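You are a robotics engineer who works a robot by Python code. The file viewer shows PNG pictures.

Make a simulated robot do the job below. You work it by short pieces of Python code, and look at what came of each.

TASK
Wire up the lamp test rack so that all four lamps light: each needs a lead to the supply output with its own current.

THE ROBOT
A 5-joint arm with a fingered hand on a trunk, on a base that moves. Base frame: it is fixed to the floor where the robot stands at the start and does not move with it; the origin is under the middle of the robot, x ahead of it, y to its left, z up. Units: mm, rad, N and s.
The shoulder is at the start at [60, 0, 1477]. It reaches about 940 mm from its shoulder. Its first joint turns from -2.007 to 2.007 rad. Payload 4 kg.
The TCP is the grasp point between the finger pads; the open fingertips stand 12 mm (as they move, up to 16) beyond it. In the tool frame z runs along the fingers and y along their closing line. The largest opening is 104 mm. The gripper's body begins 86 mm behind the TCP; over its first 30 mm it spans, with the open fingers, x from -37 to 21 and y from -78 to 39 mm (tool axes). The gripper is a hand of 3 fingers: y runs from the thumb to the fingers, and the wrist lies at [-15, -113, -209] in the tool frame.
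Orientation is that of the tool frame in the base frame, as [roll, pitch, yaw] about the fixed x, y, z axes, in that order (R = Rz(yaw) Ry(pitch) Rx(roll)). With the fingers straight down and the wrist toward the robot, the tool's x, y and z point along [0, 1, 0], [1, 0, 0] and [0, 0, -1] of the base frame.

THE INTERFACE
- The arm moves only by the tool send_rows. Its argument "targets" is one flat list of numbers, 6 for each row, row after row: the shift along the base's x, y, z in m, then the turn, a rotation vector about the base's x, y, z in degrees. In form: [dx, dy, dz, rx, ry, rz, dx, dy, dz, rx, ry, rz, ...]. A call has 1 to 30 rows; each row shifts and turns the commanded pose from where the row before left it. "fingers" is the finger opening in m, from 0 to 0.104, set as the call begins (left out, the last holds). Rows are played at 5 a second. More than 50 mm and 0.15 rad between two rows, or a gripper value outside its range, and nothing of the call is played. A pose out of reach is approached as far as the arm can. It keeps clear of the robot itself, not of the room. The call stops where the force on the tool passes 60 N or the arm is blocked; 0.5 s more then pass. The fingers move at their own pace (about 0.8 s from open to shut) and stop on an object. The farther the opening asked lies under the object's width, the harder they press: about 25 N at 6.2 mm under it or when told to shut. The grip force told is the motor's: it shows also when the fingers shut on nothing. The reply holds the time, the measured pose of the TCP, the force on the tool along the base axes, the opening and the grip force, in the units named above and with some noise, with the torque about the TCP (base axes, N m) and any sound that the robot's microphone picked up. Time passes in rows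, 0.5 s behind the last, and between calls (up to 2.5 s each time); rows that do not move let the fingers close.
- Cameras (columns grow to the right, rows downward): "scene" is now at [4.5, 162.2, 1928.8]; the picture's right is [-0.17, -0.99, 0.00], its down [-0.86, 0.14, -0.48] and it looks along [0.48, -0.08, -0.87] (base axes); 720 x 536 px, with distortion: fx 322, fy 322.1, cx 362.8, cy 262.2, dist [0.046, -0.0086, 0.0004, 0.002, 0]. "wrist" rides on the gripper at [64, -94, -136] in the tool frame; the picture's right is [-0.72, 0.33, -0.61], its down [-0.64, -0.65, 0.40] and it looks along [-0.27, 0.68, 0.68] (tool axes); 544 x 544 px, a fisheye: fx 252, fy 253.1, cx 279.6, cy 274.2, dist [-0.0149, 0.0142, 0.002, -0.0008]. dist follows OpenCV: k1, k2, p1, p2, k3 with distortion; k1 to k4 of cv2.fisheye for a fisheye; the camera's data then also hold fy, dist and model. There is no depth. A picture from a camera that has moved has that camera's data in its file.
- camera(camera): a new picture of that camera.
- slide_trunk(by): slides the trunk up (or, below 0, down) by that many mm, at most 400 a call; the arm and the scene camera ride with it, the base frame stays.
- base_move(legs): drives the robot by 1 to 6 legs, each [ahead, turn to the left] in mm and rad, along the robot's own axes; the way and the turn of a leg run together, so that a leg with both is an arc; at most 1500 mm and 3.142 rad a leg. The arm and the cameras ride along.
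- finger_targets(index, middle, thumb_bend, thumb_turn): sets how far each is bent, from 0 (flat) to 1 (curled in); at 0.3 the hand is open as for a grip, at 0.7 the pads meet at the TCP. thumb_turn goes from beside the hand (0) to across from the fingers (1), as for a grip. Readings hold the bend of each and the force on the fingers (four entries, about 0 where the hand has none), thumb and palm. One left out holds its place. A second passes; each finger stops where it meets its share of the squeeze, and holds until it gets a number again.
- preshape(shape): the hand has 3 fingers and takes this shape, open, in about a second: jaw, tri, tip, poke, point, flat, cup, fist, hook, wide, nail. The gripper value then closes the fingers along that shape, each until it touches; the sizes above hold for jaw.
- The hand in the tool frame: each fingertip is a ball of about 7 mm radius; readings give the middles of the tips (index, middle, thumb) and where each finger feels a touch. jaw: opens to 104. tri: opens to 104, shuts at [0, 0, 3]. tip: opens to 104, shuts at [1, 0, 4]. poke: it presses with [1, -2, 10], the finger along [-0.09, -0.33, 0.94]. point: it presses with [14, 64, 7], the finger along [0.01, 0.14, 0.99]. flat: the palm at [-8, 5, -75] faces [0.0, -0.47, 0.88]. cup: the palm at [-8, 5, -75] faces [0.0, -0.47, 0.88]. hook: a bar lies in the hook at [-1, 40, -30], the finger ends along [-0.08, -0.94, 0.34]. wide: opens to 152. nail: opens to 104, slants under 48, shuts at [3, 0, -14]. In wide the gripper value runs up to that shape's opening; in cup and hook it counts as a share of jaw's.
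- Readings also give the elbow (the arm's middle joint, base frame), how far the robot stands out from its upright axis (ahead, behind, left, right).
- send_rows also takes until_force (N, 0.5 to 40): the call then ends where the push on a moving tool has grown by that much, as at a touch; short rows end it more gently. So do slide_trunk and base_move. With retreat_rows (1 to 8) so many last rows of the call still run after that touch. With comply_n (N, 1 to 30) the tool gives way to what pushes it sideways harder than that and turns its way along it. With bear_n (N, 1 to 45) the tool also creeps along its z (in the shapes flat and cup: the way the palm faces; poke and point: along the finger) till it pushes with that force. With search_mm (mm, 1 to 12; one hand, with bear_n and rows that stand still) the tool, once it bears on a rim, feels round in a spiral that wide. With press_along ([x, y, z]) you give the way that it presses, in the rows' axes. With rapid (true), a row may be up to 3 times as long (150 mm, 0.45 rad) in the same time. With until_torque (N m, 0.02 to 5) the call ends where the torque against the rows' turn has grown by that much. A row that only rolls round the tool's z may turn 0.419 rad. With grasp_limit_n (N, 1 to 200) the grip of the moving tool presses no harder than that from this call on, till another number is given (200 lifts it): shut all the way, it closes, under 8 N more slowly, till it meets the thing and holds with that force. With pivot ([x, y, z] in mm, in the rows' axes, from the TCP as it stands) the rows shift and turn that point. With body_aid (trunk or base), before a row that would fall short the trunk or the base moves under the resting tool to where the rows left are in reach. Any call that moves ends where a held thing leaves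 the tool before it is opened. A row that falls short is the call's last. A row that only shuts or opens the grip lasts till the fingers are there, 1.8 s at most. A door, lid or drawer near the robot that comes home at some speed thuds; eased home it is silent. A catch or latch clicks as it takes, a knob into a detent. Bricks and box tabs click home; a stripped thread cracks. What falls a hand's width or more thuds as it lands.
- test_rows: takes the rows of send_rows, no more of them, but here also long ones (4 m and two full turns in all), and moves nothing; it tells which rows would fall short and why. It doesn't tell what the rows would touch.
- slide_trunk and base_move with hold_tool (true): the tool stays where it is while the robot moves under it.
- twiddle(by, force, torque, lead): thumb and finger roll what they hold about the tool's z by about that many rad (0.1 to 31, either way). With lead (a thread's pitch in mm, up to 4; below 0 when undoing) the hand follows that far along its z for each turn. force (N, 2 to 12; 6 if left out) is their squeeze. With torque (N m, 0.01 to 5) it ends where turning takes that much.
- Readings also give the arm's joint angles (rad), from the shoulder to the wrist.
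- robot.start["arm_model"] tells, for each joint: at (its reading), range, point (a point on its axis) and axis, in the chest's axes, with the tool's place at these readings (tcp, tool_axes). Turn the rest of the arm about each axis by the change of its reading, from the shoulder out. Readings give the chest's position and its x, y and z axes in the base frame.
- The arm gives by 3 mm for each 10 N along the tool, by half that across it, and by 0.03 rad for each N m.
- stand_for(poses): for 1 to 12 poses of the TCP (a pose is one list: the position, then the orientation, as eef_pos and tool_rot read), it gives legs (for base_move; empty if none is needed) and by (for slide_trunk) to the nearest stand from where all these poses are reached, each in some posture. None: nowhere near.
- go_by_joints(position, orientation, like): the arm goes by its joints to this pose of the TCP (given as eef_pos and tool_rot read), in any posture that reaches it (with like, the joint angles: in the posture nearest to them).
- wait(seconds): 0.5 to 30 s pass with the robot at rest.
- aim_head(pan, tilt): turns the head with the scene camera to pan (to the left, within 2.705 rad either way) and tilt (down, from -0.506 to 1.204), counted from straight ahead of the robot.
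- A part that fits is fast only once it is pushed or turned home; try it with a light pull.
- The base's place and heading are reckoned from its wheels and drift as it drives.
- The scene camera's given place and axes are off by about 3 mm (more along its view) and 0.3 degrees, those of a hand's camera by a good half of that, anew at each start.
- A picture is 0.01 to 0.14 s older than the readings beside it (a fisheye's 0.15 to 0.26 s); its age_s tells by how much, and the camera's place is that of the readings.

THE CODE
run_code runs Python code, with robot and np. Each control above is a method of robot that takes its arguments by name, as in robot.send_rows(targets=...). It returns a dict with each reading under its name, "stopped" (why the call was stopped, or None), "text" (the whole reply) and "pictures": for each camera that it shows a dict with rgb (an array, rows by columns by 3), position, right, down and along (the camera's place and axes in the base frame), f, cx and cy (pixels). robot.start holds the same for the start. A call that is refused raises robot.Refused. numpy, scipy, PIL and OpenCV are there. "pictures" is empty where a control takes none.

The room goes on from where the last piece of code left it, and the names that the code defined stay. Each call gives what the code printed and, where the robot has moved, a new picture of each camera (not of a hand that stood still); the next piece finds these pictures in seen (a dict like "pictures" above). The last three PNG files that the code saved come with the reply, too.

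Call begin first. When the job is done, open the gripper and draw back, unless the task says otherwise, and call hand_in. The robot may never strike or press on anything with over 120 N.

Request:
begin()

```text
The code runs in /workdir/runs/start0.
time_s: 0.0
eef_pos: [117.8, 284.8, 1028.3]
tool_rot: [-2.142, 0.027, -0.213]
contact_force: [-0.9, 0.7, -0.2]
torque: [0.03, 0.0, -0.01]
opening: 103.6
finger_force: 0.0
shape: jaw
bend: [0.3, 0.3, 0.3, 0.97]
finger forces: [0.0, 0.1, 0.0, 0.0, 0.0, 0.0]
fingertips: [[6.4, 58.1, 3.3], [-11.9, 59.0, 4.9], [-0.1, -59.2, 2.0]]
joint angles: [1.71, 2.491, 0.0, 2.475, 0.0, -1.47, 0.08]
elbow: [36.4, -173.4, 1181.7]
trunk travel left (down, up): [-990.0, 0.0]
robot x, y, heading: [0.5, 1.4, 0.0]
stands out: [286.0, 286.0, 328.0, 326.0]
chest position: [-0.8, 0.7, 1478.1]
chest axes: [[1.0, 0.0, 0.0], [0.0, 1.0, -0.0001], [0.0, 0.0001, 1.0]]
head pan, tilt: [-0.166, 1.065]
at 0 s; pictures: scene, wrist
```

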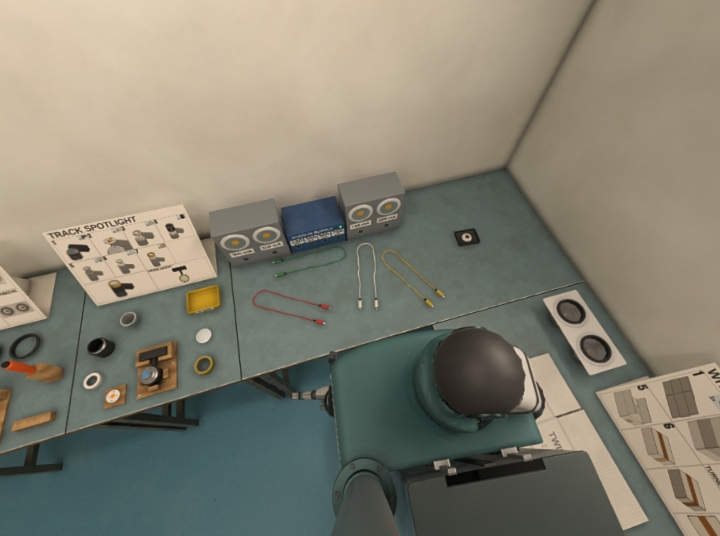

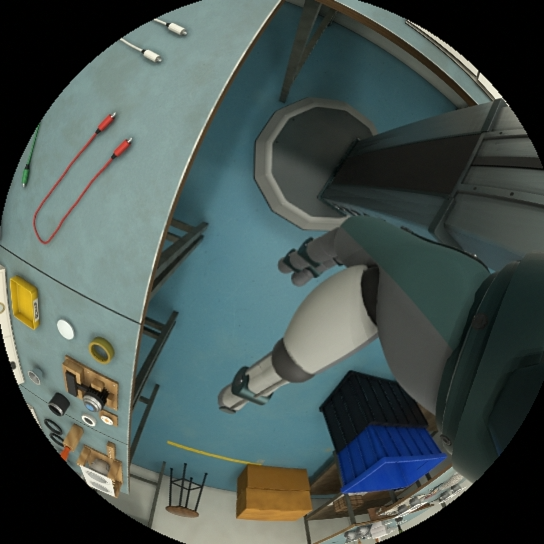

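```python
import json
from PIL import Image
s=robot.start
for k,v in s.items():
    if k!='pictures': print(k, v)
for k,p in s['pictures'].items():
    print(k,{a:b for a,b in p.items() if a!='rgb'})
im=Image.fromarray(s['pictures']['scene']['rgb'])
im.crop((190,150,490,350)).resize((1500,1000),Image.LANCZOS).save('a.png')
print([m for m in dir(robot) if not m.startswith('_')])
```

```text
stopped None
text time_s: 0.0
eef_pos: [117.8, 284.8, 1028.3]
tool_rot: [-2.142, 0.027, -0.213]
contact_force: [-0.9, 0.7, -0.2]
torque: [0.03, 0.0, -0.01]
opening: 103.6
finger_force: 0.0
shape: jaw
bend: [0.3, 0.3, 0.3, 0.97]
finger forces: [0.0, 0.1, 0.0, 0.0, 0.0, 0.0]
fingertips: [[6.4, 58.1, 3.3], [-11.9, 59.0, 4.9], [-0.1, -59.2, 2.0]]
joint angles: [1.71, 2.491, 0.0, 2.475, 0.0, -1.47, 0.08]
elbow: [36.4, -173.4, 1181.7]
trunk travel left (down, up): [-990.0, 0.0]
robot x, y, heading: [0.5, 1.4, 0.0]
stands out: [286.0, 286.0, 328.0, 326.0]
chest position: [-0.8, 0.7, 1478.1]
chest axes: [[1.0, 0.0, 0.0], [0.0, 1.0, -0.0001], [0.0, 0.0001, 1.0]]
head pan, tilt: [-0.166, 1.065]
time_s 0.0
eef_pos [117.8, 284.8, 1028.3]
tool_rot [-2.142, 0.027, -0.213]
contact_force [-0.9, 0.7, -0.2]
torque [0.03, 0.0, -0.01]
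opening 103.6
finger_force 0.0
shape jaw
bend [0.3, 0.3, 0.3, 0.97]
finger forces [0.0, 0.1, 0.0, 0.0, 0.0, 0.0]
fingertips [[6.4, 58.1, 3.3], [-11.9, 59.0, 4.9], [-0.1, -59.2, 2.0]]
joint angles [1.71, 2.491, 0.0, 2.475, 0.0, -1.47, 0.08]
elbow [36.4, -173.4, 1181.7]
trunk travel left (down, up) [-990.0, 0.0]
robot x, y, heading [0.5, 1.4, 0.0]
stands out [286.0, 286.0, 328.0, 326.0]
chest position [-0.8, 0.7, 1478.1]
chest axes [[1.0, 0.0, 0.0], [0.0, 1.0, -0.0001], [0.0, 0.0001, 1.0]]
head pan, tilt [-0.166, 1.065]
arm_model {'at': [1.7106, 2.49111, 0.0, 2.4747, 0.0, -1.46939, 0.07976], 'range': [[-1.95477, 1.95477], [-0.31416, 2.70526], [0.0, 0.0], [0.03491, 2.56563], [0.0, 0.0], [-2.00713, 2.00713], [-3.00197, 3.00197]], 'point': [[60.0, -0.1, -99.9], [60.0, -0.1, 0.1], [51.4, -61.1, -81.0], [35.5, -174.1, -292.7], [52.2, -56.1, -300.4], [84.7, 175.1, -239.9], [88.0, 199.2, -305.5]], 'axis': [[0.0, 0.0001, -1.0], [0.9903, -0.1393, 0.0], [0.0, 0.0, 0.0], [0.9903, -0.1393, 0.0], [0.0, 0.0, 0.0], [0.9903, -0.1393, 0.0], [0.0484, 0.3442, -0.9377]], 'slides': [False, False, False, False, False, False, False], 'tcp': [118.2, 285.2, -448.8], 'tool_axes': [[0.9767, -0.2127, -0.0277], [-0.1378, -0.5232, -0.841], [0.1644, 0.8252, -0.5404]]}
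scene {'position': array([   4.5,  162.2, 1928.8]), 'right': array([-1.652e-01, -9.863e-01,  1.000e-04]), 'down': array([-0.8627,  0.1445, -0.4847]), 'along': array([ 0.478 , -0.0801, -0.8747]), 'f': 322.0, 'cx': 362.8, 'cy': 262.2, 'fy': 322.1, 'dist': array([ 0.046 , -0.0086,  0.0004,  0.002 ,  0.    ]), 'model': 'radial', 'age_s': 0.042}
wrist {'position': array([ 171.5,  209.9, 1178. ]), 'right': array([-0.8491, -0.5227,  0.077 ]), 'down': array([-0.4685,  0.8124,  0.347 ]), 'along': array([-0.244 ,  0.2585, -0.9347]), 'f': 252.0, 'cx': 279.6, 'cy': 274.2, 'fy': 253.1, 'dist': array([-0.0149,  0.0142,  0.002 , -0.0008]), 'model': 'fisheye', 'age_s': 0.167}
['Refused', 'start']
at 0 s; pictures: a.png
```

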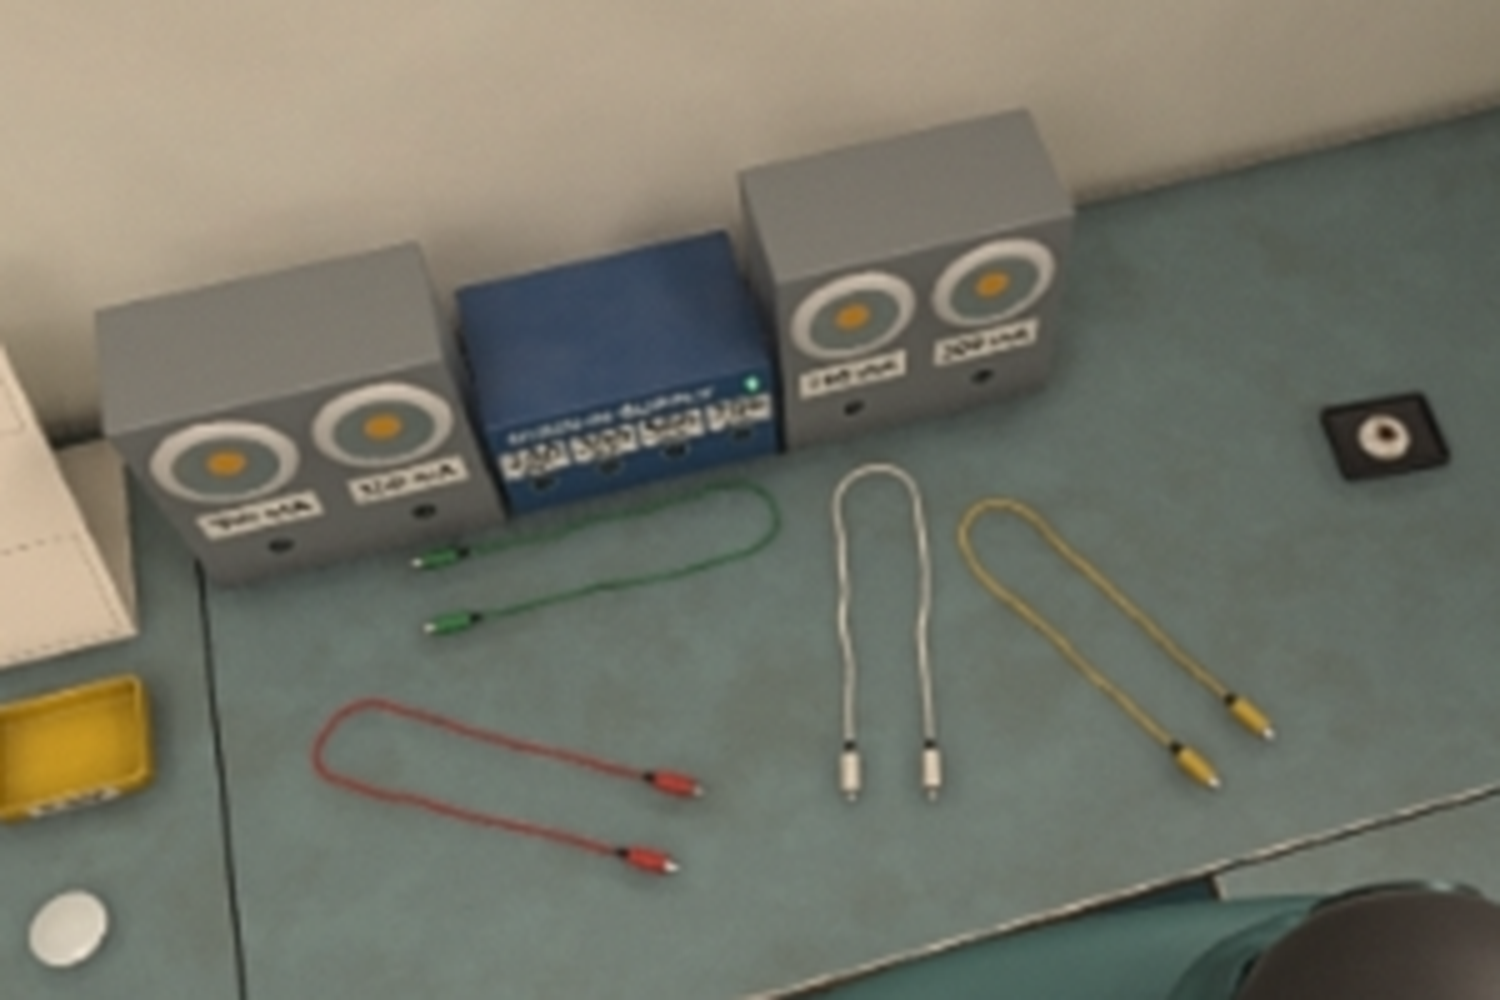

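```python
import cv2
from scipy.spatial.transform import Rotation as Rot
from scipy.optimize import least_squares
np.set_printoptions(precision=3,suppress=True,linewidth=160)
def camR(p):
    R=np.array([p['right'],p['down'],p['along']],float).T
    u,_,vt=np.linalg.svd(R); return u@vt
def Kmat(p): return np.array([[p['f'],0,p['cx']],[0,p.get('fy',p['f']),p['cy']],[0,0,1.]])
def ray(p,uv):
    pt=np.array(uv,float).reshape(1,1,2)
    if p['model']=='fisheye':
        x=(uv[0]-p['cx'])/p['f']; y=(uv[1]-p['cy'])/p['fy']
        td=np.hypot(x,y); k=p['dist']; t=td
        for _ in range(20):
            t=td/(1+k[0]*t**2+k[1]*t**4+k[2]*t**6+k[3]*t**8)
        d=np.array([np.sin(t)*x/max(td,1e-9),np.sin(t)*y/max(td,1e-9),np.cos(t)])
    else:
        n=cv2.undistortPoints(pt,Kmat(p),np.array(p['dist'],float)).ravel()
        d=np.array([n[0],n[1],1.]); d/=np.linalg.norm(d)
    return np.array(p['position'],float),camR(p)@d
def proj(p,X):
    X=np.atleast_2d(np.array(X,float)); c=(X-p['position'])@camR(p)
    k=p['dist']
    if p['model']=='fisheye':
        r=np.hypot(c[:,0],c[:,1]); t=np.arctan2(r,c[:,2])
        td=t*(1+k[0]*t**2+k[1]*t**4+k[2]*t**6+k[3]*t**8)
        x=td*c[:,0]/np.maximum(r,1e-9); y=td*c[:,1]/np.maximum(r,1e-9)
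    else:
        a=c[:,0]/c[:,2]; b=c[:,1]/c[:,2]; r2=a*a+b*b
        f=1+k[0]*r2+k[1]*r2**2+k[4]*r2**3
        x=a*f+2*k[2]*a*b+k[3]*(r2+2*a*a); y=b*f+k[2]*(r2+2*b*b)+2*k[3]*a*b
    return np.c_[p['f']*x+p['cx'],p['fy']*y+p['cy']]
def tri(obs):
    A=np.zeros((3,3)); b=np.zeros(3)
    for p,uv in obs:
        o,d=ray(p,uv); M=np.eye(3)-np.outer(d,d); A+=M; b+=M@o
    X=np.linalg.solve(A,b)
    return X,[np.round(proj(p,X)[0]-np.array(uv),1).tolist() for p,uv in obs]
def onz(p,uv,z):
    o,d=ray(p,uv); return o+d*(z-o[2])/d[2]
def onplane(p,uv,P0,n):
    o,d=ray(p,uv); return o+d*np.dot(np.array(P0)-o,n)/np.dot(d,n)
def crop(p,box,sc,name):
    im=Image.fromarray(p['rgb']).crop(box); im.resize((im.width*sc,im.height*sc),Image.LANCZOS).save(name)
S0=s['pictures']['scene']; W0=s['pictures']['wrist']
def c2(u,v): return (190+u/5-0.4,150+v/5-0.4)
print(tri([(S0,c2(675,783)),(W0,(106,123))]))
print(tri([(S0,c2(648,860)),(W0,(122,148))]))
print(tri([(S0,c2(850,772)),(W0,(151,55))]))
print(tri([(S0,c2(932,768)),(W0,(176,28))]))
crop(W0,(0,0,272,272),4,'a.png')
```

```text
(array([464.399, 232.234, 789.901]), [[-0.4, 0.1], [0.4, -0.8]])
(array([406.643, 257.869, 793.247]), [[-0.4, 0.1], [0.3, -1.0]])
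(array([447.632, 100.079, 799.252]), [[-0.0, -0.0], [0.0, -0.0]])
(array([440.956,  38.51 , 797.521]), [[0.1, 0.1], [-0.3, 0.1]])
at 0 s; pictures: a.png
```

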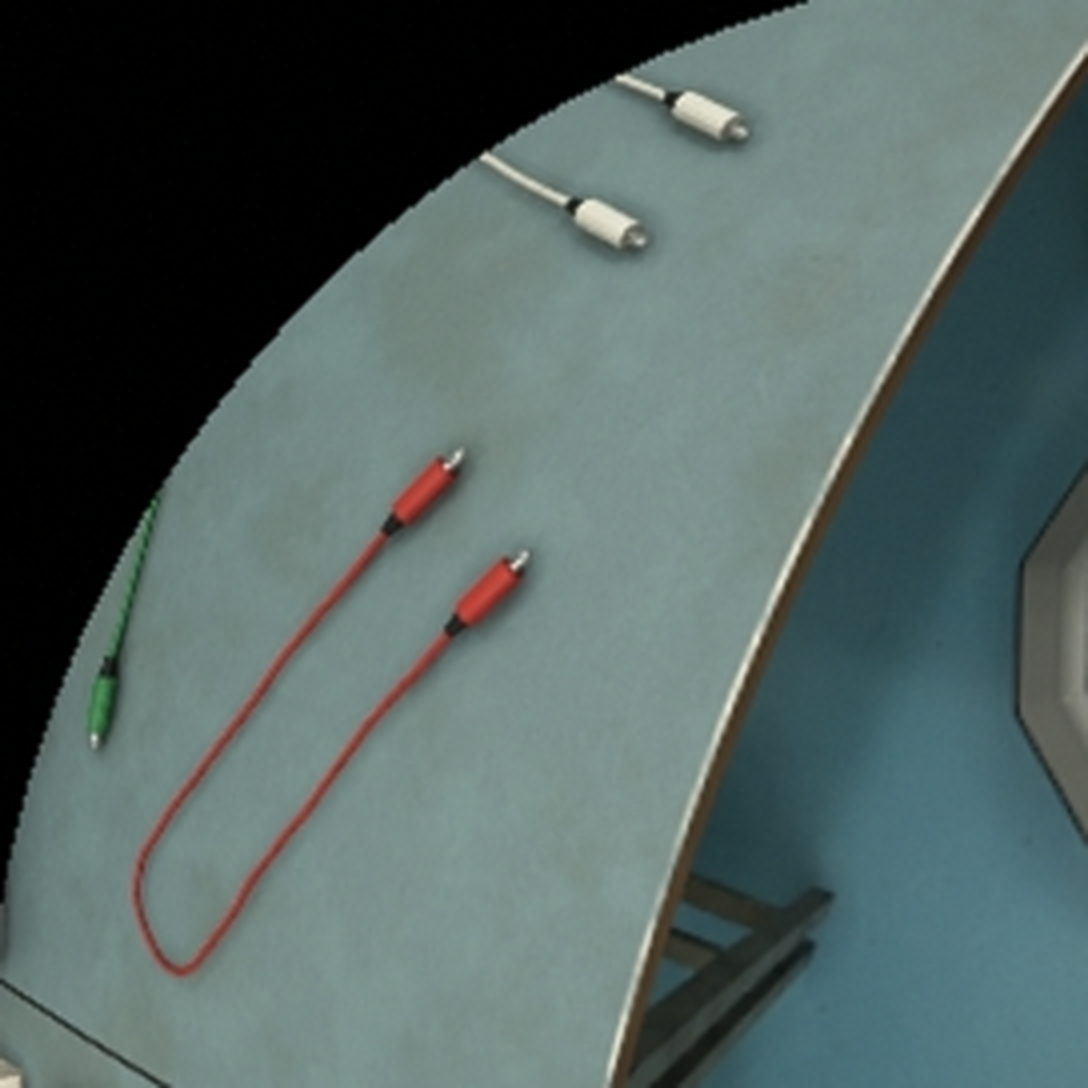

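```python
from PIL import ImageDraw
def topmap(p,z,xr,yr,sc,name=None,grid=100):
    xs=np.arange(xr[1],xr[0],-1/sc); ys=np.arange(yr[1],yr[0],-1/sc)
    Y,X=np.meshgrid(ys,xs)
    uv=proj(p,np.c_[X.ravel(),Y.ravel(),np.full(X.size,z)]).astype(np.float32)
    im=cv2.remap(p['rgb'],uv[:,0].reshape(X.shape),uv[:,1].reshape(X.shape),cv2.INTER_CUBIC)
    im=Image.fromarray(im); d=ImageDraw.Draw(im)
    if grid:
        for x in np.arange(np.ceil(xr[0]/grid)*grid,xr[1],grid):
            for y in np.arange(np.ceil(yr[0]/grid)*grid,yr[1],grid):
                u=(yr[1]-y)*sc; v=(xr[1]-x)*sc
                d.line([u-3,v,u+3,v],fill=(255,0,255)); d.line([u,v-3,u,v+3],fill=(255,0,255))
            d.text((2,(xr[1]-x)*sc),str(int(x)),fill=(255,255,0))
        for y in np.arange(np.ceil(yr[0]/grid)*grid,yr[1],grid):
            d.text(((yr[1]-y)*sc,2),str(int(y)),fill=(255,255,0))
    if name: im.save(name)
    return im
topmap(S0,790,(-400,1000),(-1000,900),0.75,'a.png')
r=robot.aim_head(pan=-1.6,tilt=1.0); p1=robot.camera(camera='scene')['pictures']['scene']
r=robot.aim_head(pan=1.6,tilt=1.0); p2=robot.camera(camera='scene')['pictures']['scene']
r=robot.aim_head(pan=2.7,tilt=1.0); p3=robot.camera(camera='scene')['pictures']['scene']
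r=robot.aim_head(pan=0,tilt=1.0)
Image.fromarray(np.hstack([p1['rgb'],p2['rgb']])).save('b.png')
Image.fromarray(p3['rgb']).save('c.png')
print(r['text'])
```

```text
time_s: 9.6
eef_pos: [117.8, 284.8, 1028.3]
tool_rot: [-2.142, 0.027, -0.213]
contact_force: [-0.5, -0.4, -0.4]
torque: [-0.05, -0.01, 0.03]
opening: 103.6
finger_force: 0.0
shape: jaw
bend: [0.3, 0.3, 0.3, 0.97]
finger forces: [0.0, 0.0, 0.0, 0.0, 0.1, 0.0]
fingertips: [[6.4, 58.1, 3.3], [-11.9, 59.0, 4.9], [-0.1, -59.2, 2.0]]
joint angles: [1.71, 2.491, 0.0, 2.475, 0.0, -1.47, 0.08]
elbow: [36.4, -173.4, 1181.7]
trunk travel left (down, up): [-990.0, 0.0]
robot x, y, heading: [0.5, 1.4, 0.0]
stands out: [286.0, 286.0, 328.0, 326.0]
chest position: [-0.8, 0.7, 1478.1]
chest axes: [[1.0, 0.0, 0.0], [0.0, 1.0, -0.0001], [0.0, 0.0001, 1.0]]
head pan, tilt: [0.0, 1.0]
at 10 s; pictures: scene, wrist, a.png, b.png, c.png
```

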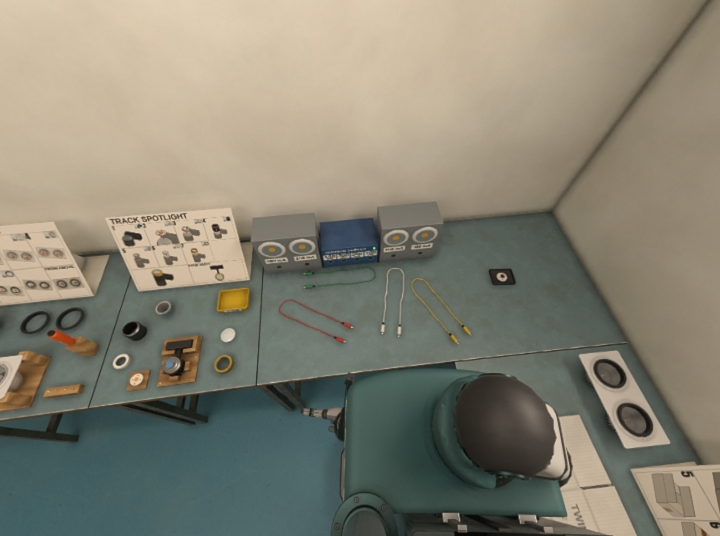

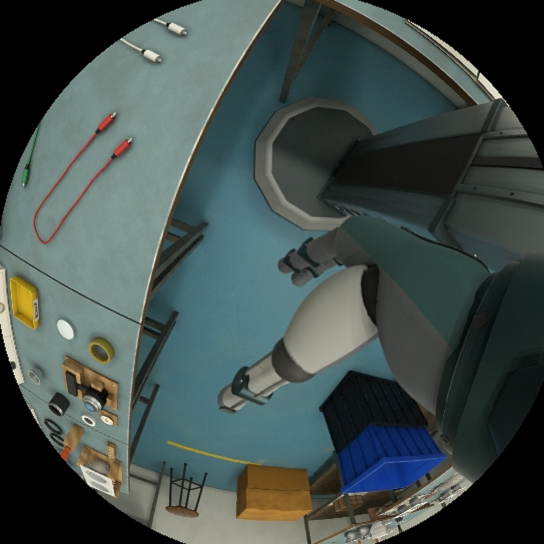

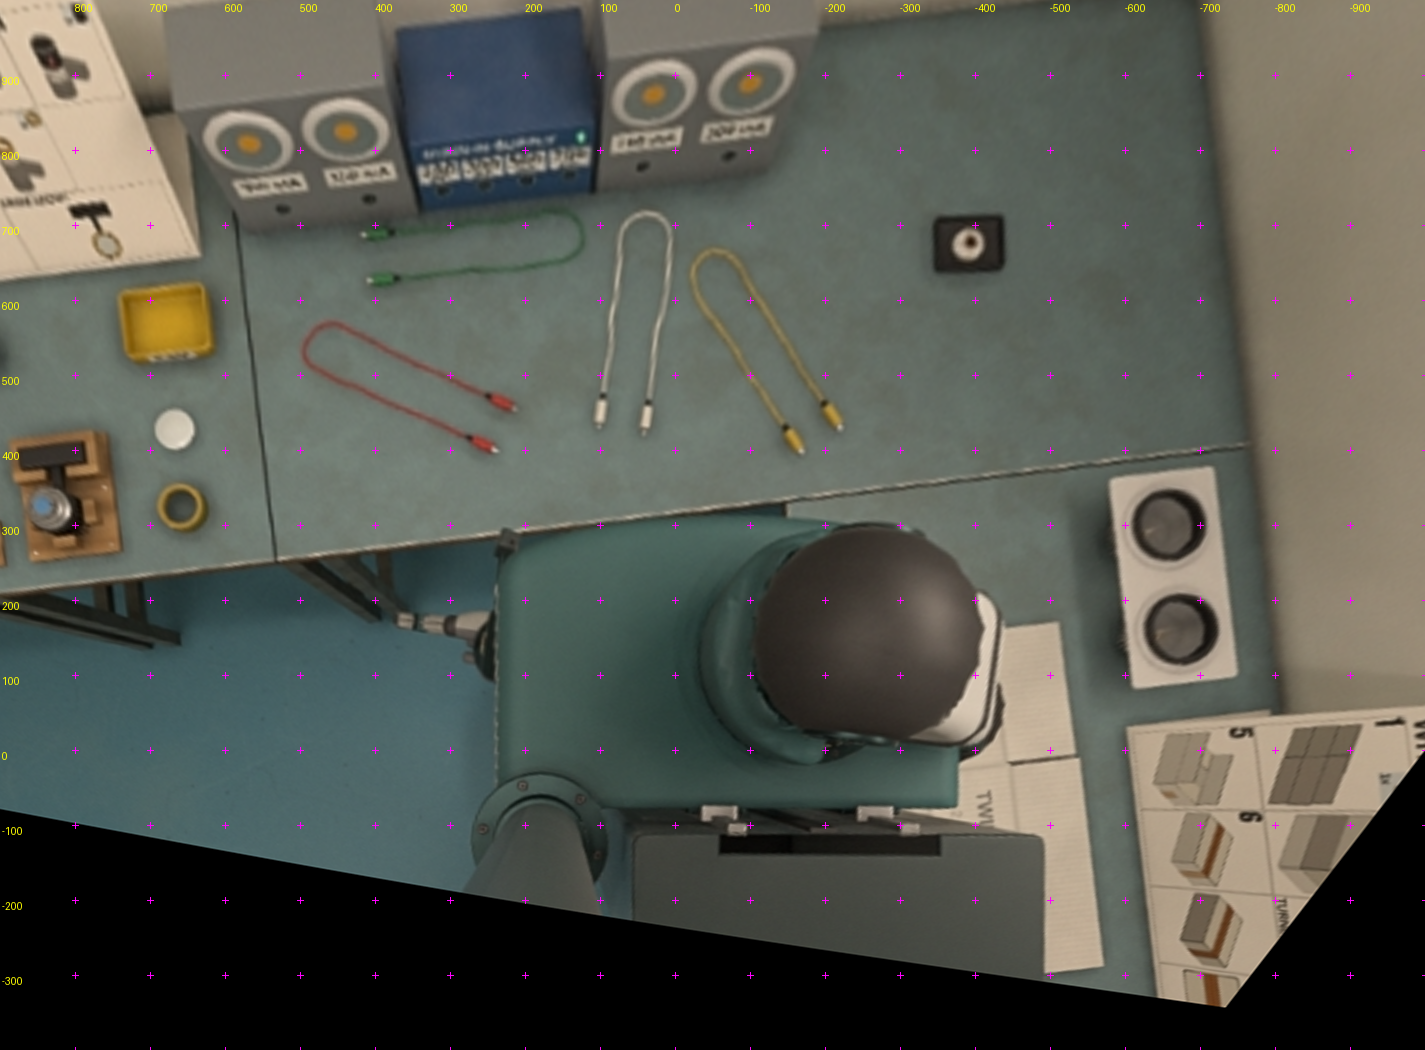

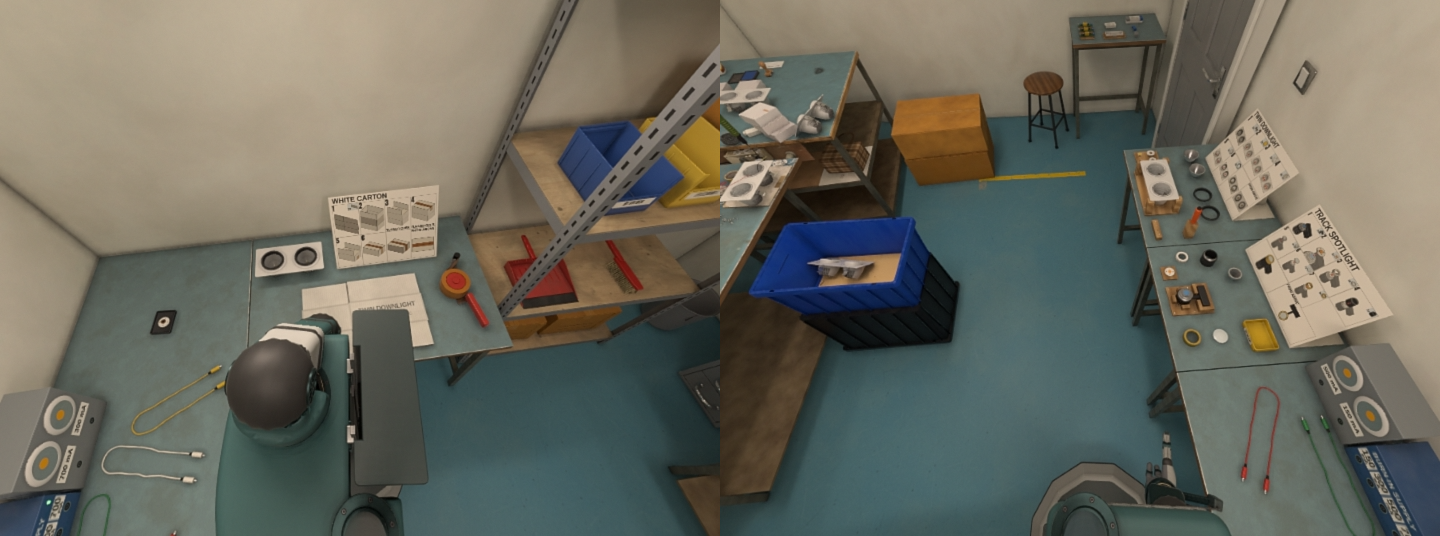

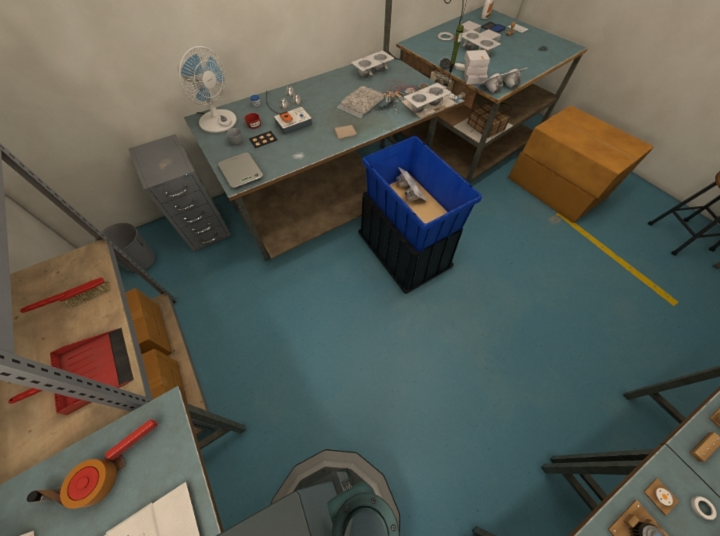

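```python
AM=s['arm_model']; JI=[0,1,3,5,6]
AT=np.array(AM['at']); PT=np.array(AM['point']); AX=np.array(AM['axis']); RNG=np.array(AM['range'])
R0=np.array(AM['tool_axes']).T; u_,_,vt_=np.linalg.svd(R0); R0=u_@vt_; T0=np.array(AM['tcp'])
def fk(q,full=False):
    R=np.eye(3); t=np.zeros(3); pts=[]
    for k,j in enumerate(JI):
        pts.append(R@PT[j]+t)
        Rj=Rot.from_rotvec(AX[j]/np.linalg.norm(AX[j])*(q[k]-AT[j])).as_matrix()
        t=t+R@(PT[j]-Rj@PT[j]); R=R@Rj
    if full: return R@T0+t,R@R0,pts
    return R@T0+t,R@R0
for q in ([0,0,0,0,0],[0,1,1,0,0],[0,1,1,1,0],[0.5,1,1,1,1]):
    p,R,pts=fk(q,True); print(q,p,'\n',R.T,np.array(pts))
print('roll axis in tool',R0.T@AX[6],'wrist',R0.T@(PT[5]-T0),'rollpt',R0.T@(PT[6]-T0))
ims=[]
for sh in ['jaw','tri','tip','nail']:
    r=robot.preshape(shape=sh); print(sh,r['opening'],r['bend'],r['fingertips'])
    for f in (0.04,0.025,0.014,0.0):
        r=robot.send_rows(targets=[0]*6,fingers=f); print('  ',f,r['opening'],r['finger_force'],r['bend'],r['fingertips'])
        if f==0.014: ims.append(robot.camera(camera='wrist')['pictures']['wrist']['rgb'])
Image.fromarray(np.vstack([np.hstack(ims[:2]),np.hstack(ims[2:])])).save('a.png')
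print(r.keys(), r['pictures'].keys())
```

```text
[0, 0, 0, 0, 0] [ 95.426  14.912 929.532] 
 [[ 0.     1.     0.   ]
 [-0.799 -0.     0.602]
 [ 0.602 -0.     0.799]] [[ 60.     -0.1   -99.9  ]
 [ 59.99   -0.111   0.1  ]
 [ 97.434  -0.172 339.52 ]
 [ 60.097  -0.135 694.14 ]
 [ 60.108  -0.233 764.104]]
[0, 1, 1, 0, 0] [903.162  15.074 -91.723] 
 [[-0.     1.    -0.   ]
 [ 0.88   0.     0.476]
 [ 0.476  0.    -0.88 ]] [[ 60.     -0.1   -99.9  ]
 [ 59.99   -0.111   0.1  ]
 [365.833  -0.136 151.982]
 [703.826  -0.025  38.358]
 [767.44   -0.107   9.232]]
[0, 1, 1, 1, 0] [ 702.067   15.075 -199.661] 
 [[-0.     1.     0.   ]
 [ 0.876  0.    -0.483]
 [-0.483 -0.    -0.876]] [[ 60.     -0.1   -99.9  ]
 [ 59.99   -0.111   0.1  ]
 [365.833  -0.136 151.982]
 [703.826  -0.025  38.358]
 [713.688  -0.105 -30.908]]
[0.5, 1, 1, 1, 1] [ 666.828 -288.406 -195.601] 
 [[ 0.99   0.075  0.119]
 [ 0.127 -0.835 -0.535]
 [ 0.059  0.545 -0.836]] [[  60.      -0.1    -99.9  ]
 [  59.991   -0.106    0.1  ]
 [ 328.389 -146.759  151.967]
 [ 625.053 -308.702   38.327]
 [ 633.666 -313.5    -30.939]]
roll axis in tool [0.    0.602 0.799] wrist [ -15.087 -113.456 -209.245] rollpt [ -15.173  -71.352 -153.367]
jaw 103.6 [0.3, 0.3, 0.3, 0.97] [[6.4, 58.1, 3.3], [-11.9, 59.0, 4.9], [-0.1, -59.2, 2.0]]
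   0.04 37.4 0.1 [0.56, 0.56, 0.56, 1.0] [[6.0, 25.9, 3.3], [-11.1, 25.3, 3.9], [-0.5, -25.3, 3.0]]
   0.025 23.7 0.0 [0.61, 0.61, 0.61, 1.0] [[5.9, 18.4, 4.0], [-12.1, 19.0, 4.0], [0.0, -16.5, 2.5]]
   0.014 13.3 0.0 [0.7, 0.68, 0.66, 1.0] [[5.1, 8.6, 3.4], [-11.3, 10.3, 1.6], [-0.4, -8.6, 1.3]]
   0.0 0.1 24.7 [0.7, 0.71, 0.7, 1.0] [[3.0, 5.0, 4.1], [-10.6, 3.7, 1.7], [-1.5, -2.3, 2.0]]
tri 98.4 [0.34, 0.35, 0.32, 0.98] [[8.8, 52.5, 5.2], [-8.8, 51.7, 6.3], [-0.3, -52.6, 4.5]]
   0.04 39.6 0.0 [0.54, 0.55, 0.54, 1.0] [[8.8, 27.4, 4.9], [-9.8, 25.2, 4.4], [0.0, -28.1, 2.9]]
   0.025 25.4 0.0 [0.62, 0.62, 0.6, 1.0] [[7.2, 17.3, 4.2], [-9.9, 18.2, 3.6], [-0.5, -17.2, 2.4]]
   0.014 14.1 0.1 [0.66, 0.67, 0.64, 1.0] [[8.6, 11.7, 4.1], [-8.6, 12.4, 2.7], [0.2, -12.1, 1.7]]
   0.0 0.0 24.6 [0.71, 0.71, 0.71, 1.0] [[9.3, 1.3, 4.0], [-8.7, 2.4, 3.2], [0.0, -4.7, 1.6]]
tip 93.7 [0.33, 0.93, 0.32, 0.99] [[1.3, 54.9, 3.4], [-8.5, -3.9, -46.7], [-1.1, -50.3, 3.8]]
   0.04 37.8 0.0 [0.55, 0.93, 0.56, 1.0] [[0.1, 25.4, 4.2], [-8.5, -3.9, -46.7], [0.1, -26.8, 3.1]]
   0.025 22.5 0.0 [0.63, 0.94, 0.62, 1.0] [[0.8, 15.6, 3.2], [-9.6, -4.1, -47.6], [0.0, -16.0, 2.2]]
   0.014 13.8 0.1 [0.64, 0.93, 0.65, 1.0] [[-0.5, 13.9, 3.7], [-9.5, -4.4, -46.8], [0.8, -14.6, 2.9]]
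   0.0 0.0 25.0 [0.7, 0.94, 0.7, 1.0] [[1.2, 4.0, 3.6], [-8.8, -4.5, -48.1], [-0.3, -6.2, 3.8]]
nail 94.7 [0.32, 0.93, 0.34, 0.98] [[-1.1, 55.1, 2.3], [-8.8, -4.5, -48.1], [0.3, -51.8, 3.1]]
   0.04 40.6 0.1 [0.66, 0.93, 0.43, 1.0] [[0.9, 25.9, -13.8], [-8.8, -4.5, -48.1], [0.9, -27.6, -15.4]]
   0.025 25.0 0.1 [0.71, 0.93, 0.5, 1.0] [[2.3, 20.4, -13.4], [-8.9, -3.7, -47.2], [2.0, -19.7, -15.0]]
   0.014 14.2 0.0 [0.74, 0.93, 0.5, 1.0] [[3.3, 12.8, -14.1], [-9.6, -3.7, -48.3], [2.8, -14.9, -15.7]]
   0.0 0.2 25.1 [0.77, 0.95, 1.0, 1.0] [[4.8, 1.3, -15.6], [-10.4, -4.0, -49.7], [2.1, -8.7, -16.2]]
dict_keys(['stopped', 'text', 'time_s', 'eef_pos', 'tool_rot', 'contact_force', 'mean force', 'torque', 'opening', 'finger_force', 'shape', 'bend', 'finger forces', 'fingertips', 'joint angles', 'elbow', "joints allow a turn about the tool's z of", 'trunk travel left (down, up)', 'robot x, y, heading', 'stands out', 'chest position', 'chest axes', 'head pan, tilt', 'pictures']) dict_keys([])
at 34 s; pictures: scene, wrist, a.png
```

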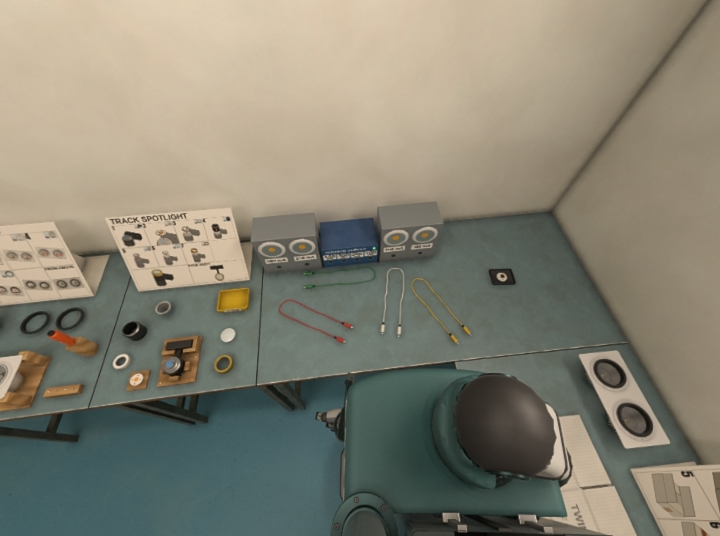

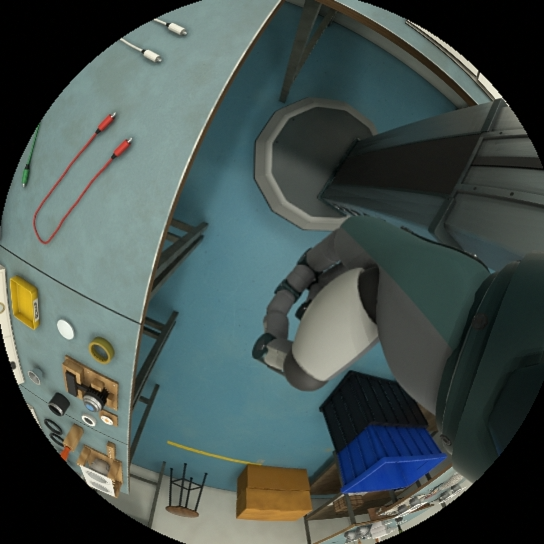

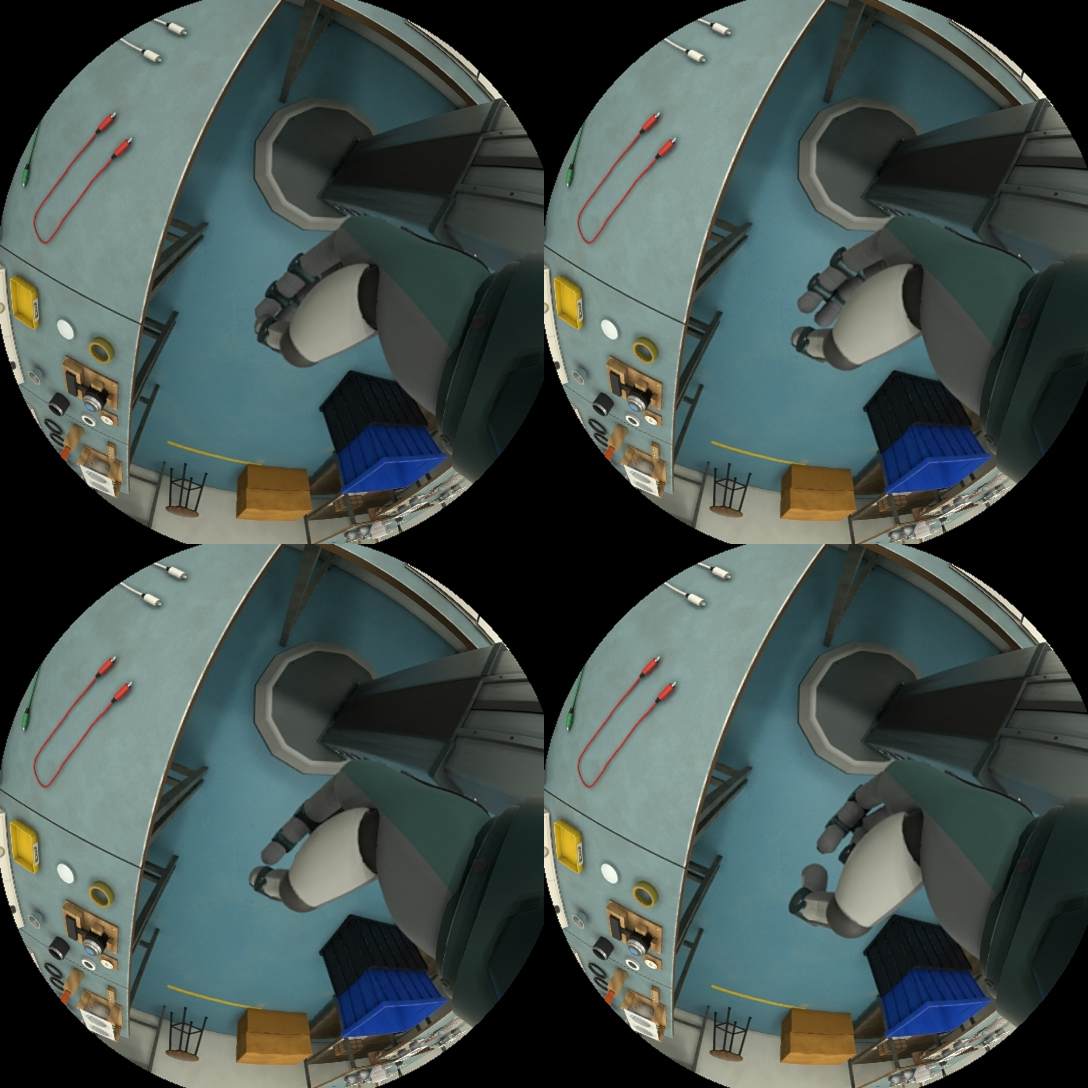

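```python
ST={'r':r}
def upd(r):
    if 'eef_pos' in r: ST['r']=r
    return r
def cur():
    r=ST['r']; return np.array(r['eef_pos'],float),Rot.from_euler('xyz',r['tool_rot']).as_matrix()
def curq(): return np.array(ST['r']['joint angles'])[JI]
def chest():
    r=ST['r']; A=np.array(r['chest axes'],float).T; u,_,vt=np.linalg.svd(A); return np.array(r['chest position'],float),u@vt
def fkw(q,ch=None,full=False):
    c,A=ch or chest(); o=fk(q,True)
    if full: return c+A@o[0],A@o[1],[c+A@x for x in o[2]]
    return c+A@o[0],A@o[1]
LO=RNG[JI,0]+0.02; HI=RNG[JI,1]-0.02
A_T=np.array([0,0.602,0.799]); A_T/=np.linalg.norm(A_T)
def ik(resfun,q0,ch=None):
    ch=ch or chest()
    so=least_squares(lambda q:resfun(*fkw(q,ch),q),np.clip(q0,LO+1e-3,HI-1e-3),bounds=(LO,HI),xtol=1e-10,ftol=1e-10)
    return so.x,np.linalg.norm(so.fun)
def ik_pr(pos,pitch,roll,q0=None,ch=None,pt=(0,0,0)):
    # pitch: angle of the roll axis from straight down, outward positive
    def f(p,R,q): return np.r_[p+R@np.array(pt,float)-pos,200*(np.pi-(q[1]+q[2]+q[3])-pitch),200*(q[4]-roll)]
    return ik(f,q0 if q0 is not None else np.array([0,1.3,1.3,0.5,roll]),ch)
def pitch_of(q): return np.pi-(q[1]+q[2]+q[3])
def poses_to_rows(poses,start=None):
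    p0,R0_=start or cur(); rows=[]
    for p,R in poses:
        rows.append(np.r_[(p-p0)/1000,Rot.from_matrix(R@R0_.T).as_rotvec(degrees=True)]); p0,R0_=p,R
    return rows
def qpath(qs,mm=30,rad=0.1,qstart=None):
    q0=curq() if qstart is None else qstart; out=[]
    for q1 in qs:
        n=1
        while True:
            qq=[q0+(q1-q0)*k/n for k in range(n+1)]; P=[fkw(q) for q in qq]
            if max(np.linalg.norm(P[i+1][0]-P[i][0]) for i in range(n))<=mm and max(Rot.from_matrix(P[i+1][1]@P[i][1].T).magnitude() for i in range(n))<=rad: break
            n+=1
        out+=P[1:]; q0=q1
    return out
def brief(r=None):
    r=r or ST['r']
    print('t',r['time_s'],'pos',r['eef_pos'],'q',np.array(r['joint angles'])[JI],'F',r.get('mean force',r['contact_force']),'open',r['opening'],'grip',r['finger_force'],'STOP:' if r['stopped'] else '',r['stopped'] or '')
def send(rows,**kw):
    for i in range(0,len(rows),30):
        r=upd(robot.send_rows(targets=[float(x) for x in np.ravel(rows[i:i+30])],**kw))
        if r['stopped']: break
    return r
def test(rows):
    t=robot.test_rows(targets=[float(x) for x in np.ravel(rows[:30])]); print(t['text'])
def cam(n='wrist'):
    return robot.camera(camera=n)['pictures'][n]
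upd(robot.preshape(shape='tip'))
q=curq(); print(q,fkw(q)[0],cur()[0],pitch_of(q))
qa=np.array([1.71,2.0,2.4,-1.26,0.08]); print(fkw(qa,full=True),pitch_of(qa))
qb,e=ik_pr(np.array([500,100,1050.]),0.6,0.0); print(qb,e,fkw(qb,full=True))
P=qpath([qa,qb],mm=40,rad=0.13); print(len(P)); print(np.array([p for p,R in P]))
rows=poses_to_rows(P); test(rows)
```

```text
[ 1.71   2.491  2.475 -1.47   0.08 ] [ 117.218  285.756 1029.309] [ 117.8  284.8 1028.3] -0.3544073464102073
(array([ 86.167,  64.033, 922.944]), array([[ 0.976, -0.174,  0.131],
       [-0.217, -0.78 ,  0.586],
       [ 0.   , -0.601, -0.8  ]]), [array([  59.2 ,    0.59, 1378.2 ]), array([  59.2,    0.6, 1478.2]), array([  18.533, -289.616, 1302.904]), array([  63.826,   33.204, 1158.388]), array([  63.725,   33.117, 1088.423])]) 0.0015926535897925476
[-0.188  1.036  2.107 -0.602 -0.   ] 6.73202227946174e-14 (array([ 500.,  100., 1050.]), array([[-0.187,  0.981, -0.045],
       [ 0.982,  0.187, -0.009],
       [-0.   , -0.046, -0.999]]), [array([  59.2 ,    0.59, 1378.2 ]), array([  59.191,    0.587, 1478.2  ]), array([ 364.837,   58.809, 1618.907]), array([ 400.904,   65.768, 1264.225]), array([ 439.718,   73.075, 1206.474])])
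33
[[ 113.371  258.284 1008.189]
 [ 109.298  229.2    988.841]
 [ 105.016  198.621  971.396]
 [ 100.541  166.673  955.976]
 [  95.895  133.494  942.693]
 [  91.096   99.229  931.652]
 [  86.167   64.033  922.944]
 [  80.105   46.849  917.63 ]
 [  76.703   28.872  913.039]
 [  76.061   10.43   909.191]
 [  78.238   -8.134  906.105]
 [  83.255  -26.472  903.798]
 [  91.09   -44.232  902.287]
 [ 101.681  -61.064  901.587]
 [ 114.924  -76.626  901.712]
 [ 130.675  -90.587  902.672]
 [ 148.751 -102.633  904.479]
 [ 168.93  -112.469  907.141]
 [ 190.958 -119.828  910.663]
 [ 214.546 -124.472  915.053]
 [ 239.38  -126.194  920.312]
 [ 265.118 -124.826  926.443]
 [ 291.4   -120.239  933.445]
 [ 317.85  -112.344  941.316]
 [ 344.08  -101.097  950.051]
 [ 369.697  -86.5    959.647]
 [ 394.307  -68.598  970.094]
 [ 417.52   -47.482  981.383]
 [ 438.958  -23.291  993.502]
 [ 458.256    3.795 1006.44 ]
 [ 475.07    33.554 1020.18 ]
 [ 489.081   65.722 1034.706]
 [ 500.     100.    1050.   ]]
every row is in reach
fingertips at the last pose, as now bent (base frame): [[517.0, 2.0, 998.0], [459.0, -5.0, 1054.0], [399.0, 7.0, 1011.0]]
at 35 s; pictures: scene, wrist
```

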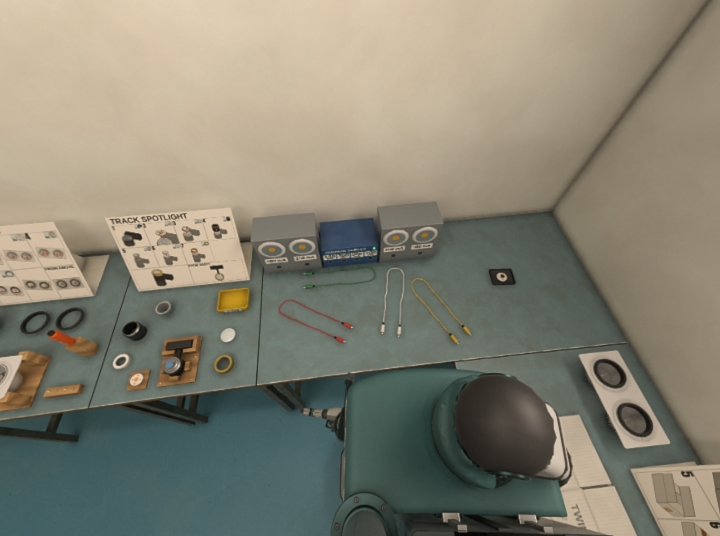

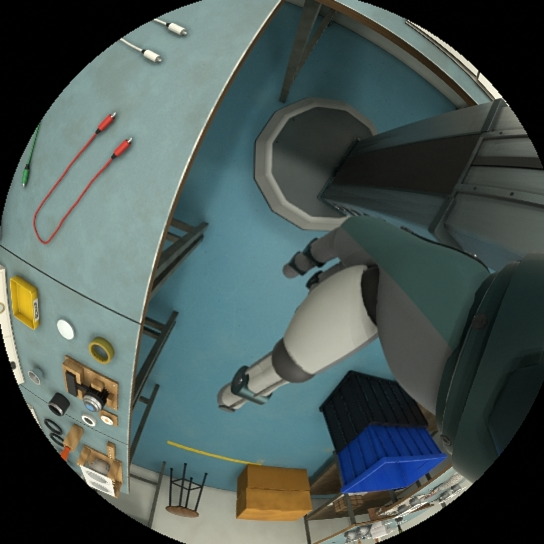

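```python
r=send(rows,fingers=0.03); brief(); print(r['text'])
```

```text
t 42.7 pos [499.6, 99.1, 1047.2] q [-0.187  1.044  2.105 -0.606  0.   ] F [-0.1, 0.9, -0.8] open 30.6 grip 0.0  
time_s: 42.7
eef_pos: [499.6, 99.1, 1047.2]
tool_rot: [-3.094, 0.0, 1.758]
contact_force: [-0.1, 0.9, -0.8]
torque: [-0.03, 0.0, -0.04]
opening: 30.6
finger_force: 0.0
shape: tip
bend: [0.58, 0.93, 0.58, 1.0]
finger forces: [0.1, 0.0, 0.0, 0.1, 0.1, 0.0]
fingertips: [[-0.3, 21.6, 3.3], [-8.9, -4.1, -46.7], [0.1, -22.6, 2.8]]
joint angles: [-0.187, 1.044, 0.0, 2.105, 0.0, -0.606, 0.0]
elbow: [368.8, 56.9, 1618.0]
joints allow a turn about the tool's z of: [0.0, 0.0]
trunk travel left (down, up): [-990.0, 0.0]
robot x, y, heading: [0.5, 1.4, 0.0]
stands out: [549.0, 286.0, 326.0, 326.0]
chest position: [0.0, 0.1, 1476.4]
chest axes: [[1.0, -0.0001, 0.0], [0.0001, 1.0, -0.0006], [0.0, 0.0006, 1.0]]
head pan, tilt: [0.0, 1.0]
at 43 s; pictures: scene, wrist
```

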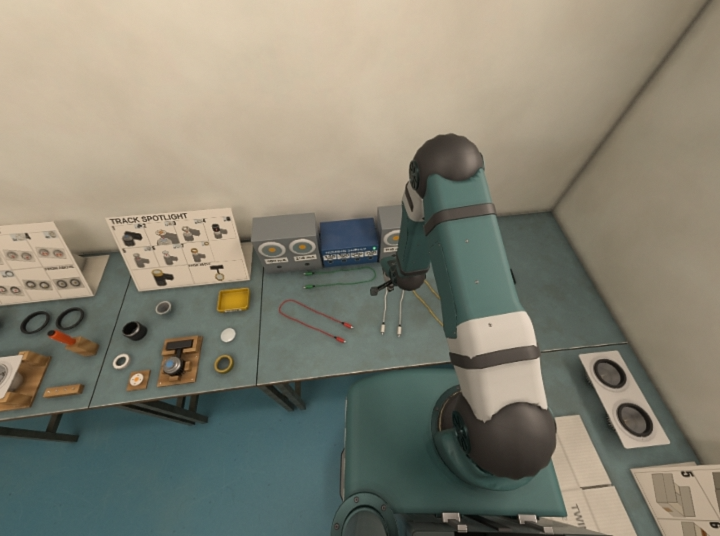

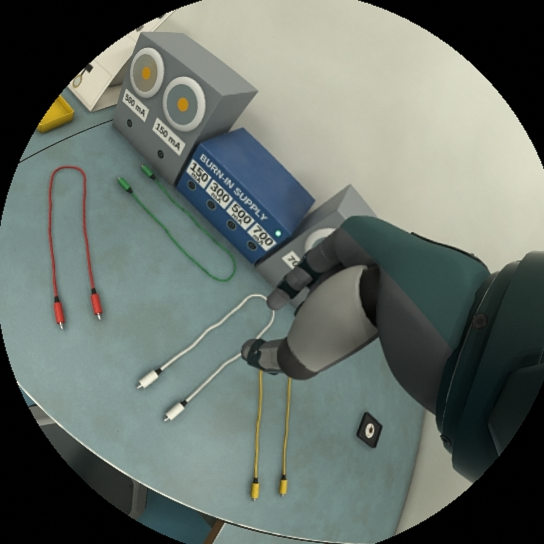

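```python
V=[seen['wrist']]
r=upd(robot.slide_trunk(by=-200,hold_tool=True)); brief(); print(r['chest position'])
def goq(*qs,mm=35,rad=0.12,**kw):
    return send(poses_to_rows(qpath(list(qs),mm,rad)),**kw)
for pos,pitch,roll in [((590,-150,930),0.8,0.0),((570,60,930),0.8,0.0),((550,270,930),0.8,0.0)]:
    q,e=ik_pr(np.array(pos,float),pitch,roll,curq()); print(q,e)
    r=goq(q); brief(); robot.wait(seconds=0.5); V.append(cam())
for i in (1,2,3): crop(V[i],(0,0,544,544),2,'abc'[i-1]+'.png')
```

```text
t 45.3 pos [498.6, 100.2, 1047.3] q [-0.19   1.014  2.124 -0.595  0.005] F [0.9, 0.0, -0.6] open 30.6 grip 0.1  
[-0.8, -0.5, 1467.8]
[ 0.302  1.455  1.607 -0.72   0.   ] 4.1230237753191375e-13
t 48.2 pos [587.5, -150.6, 929.8] q [ 0.305  1.457  1.611 -0.73  -0.002] F [0.0, -0.4, -0.9] open 30.6 grip 0.1  
[-0.089  1.441  1.725 -0.825 -0.   ] 2.6126942605951257e-13
t 50.8 pos [572.8, 62.3, 930.0] q [-0.091  1.445  1.712 -0.813  0.   ] F [0.6, -0.2, -0.1] open 30.6 grip 0.1  
[-0.476  1.46   1.575 -0.694  0.   ] 1.6679792086634247e-13
t 53.7 pos [551.6, 270.0, 928.3] q [-0.475  1.468  1.569 -0.7    0.   ] F [-0.6, -0.1, 0.1] open 30.6 grip 0.0
at 54 s; pictures: scene, wrist, a.png, b.png, c.png
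```

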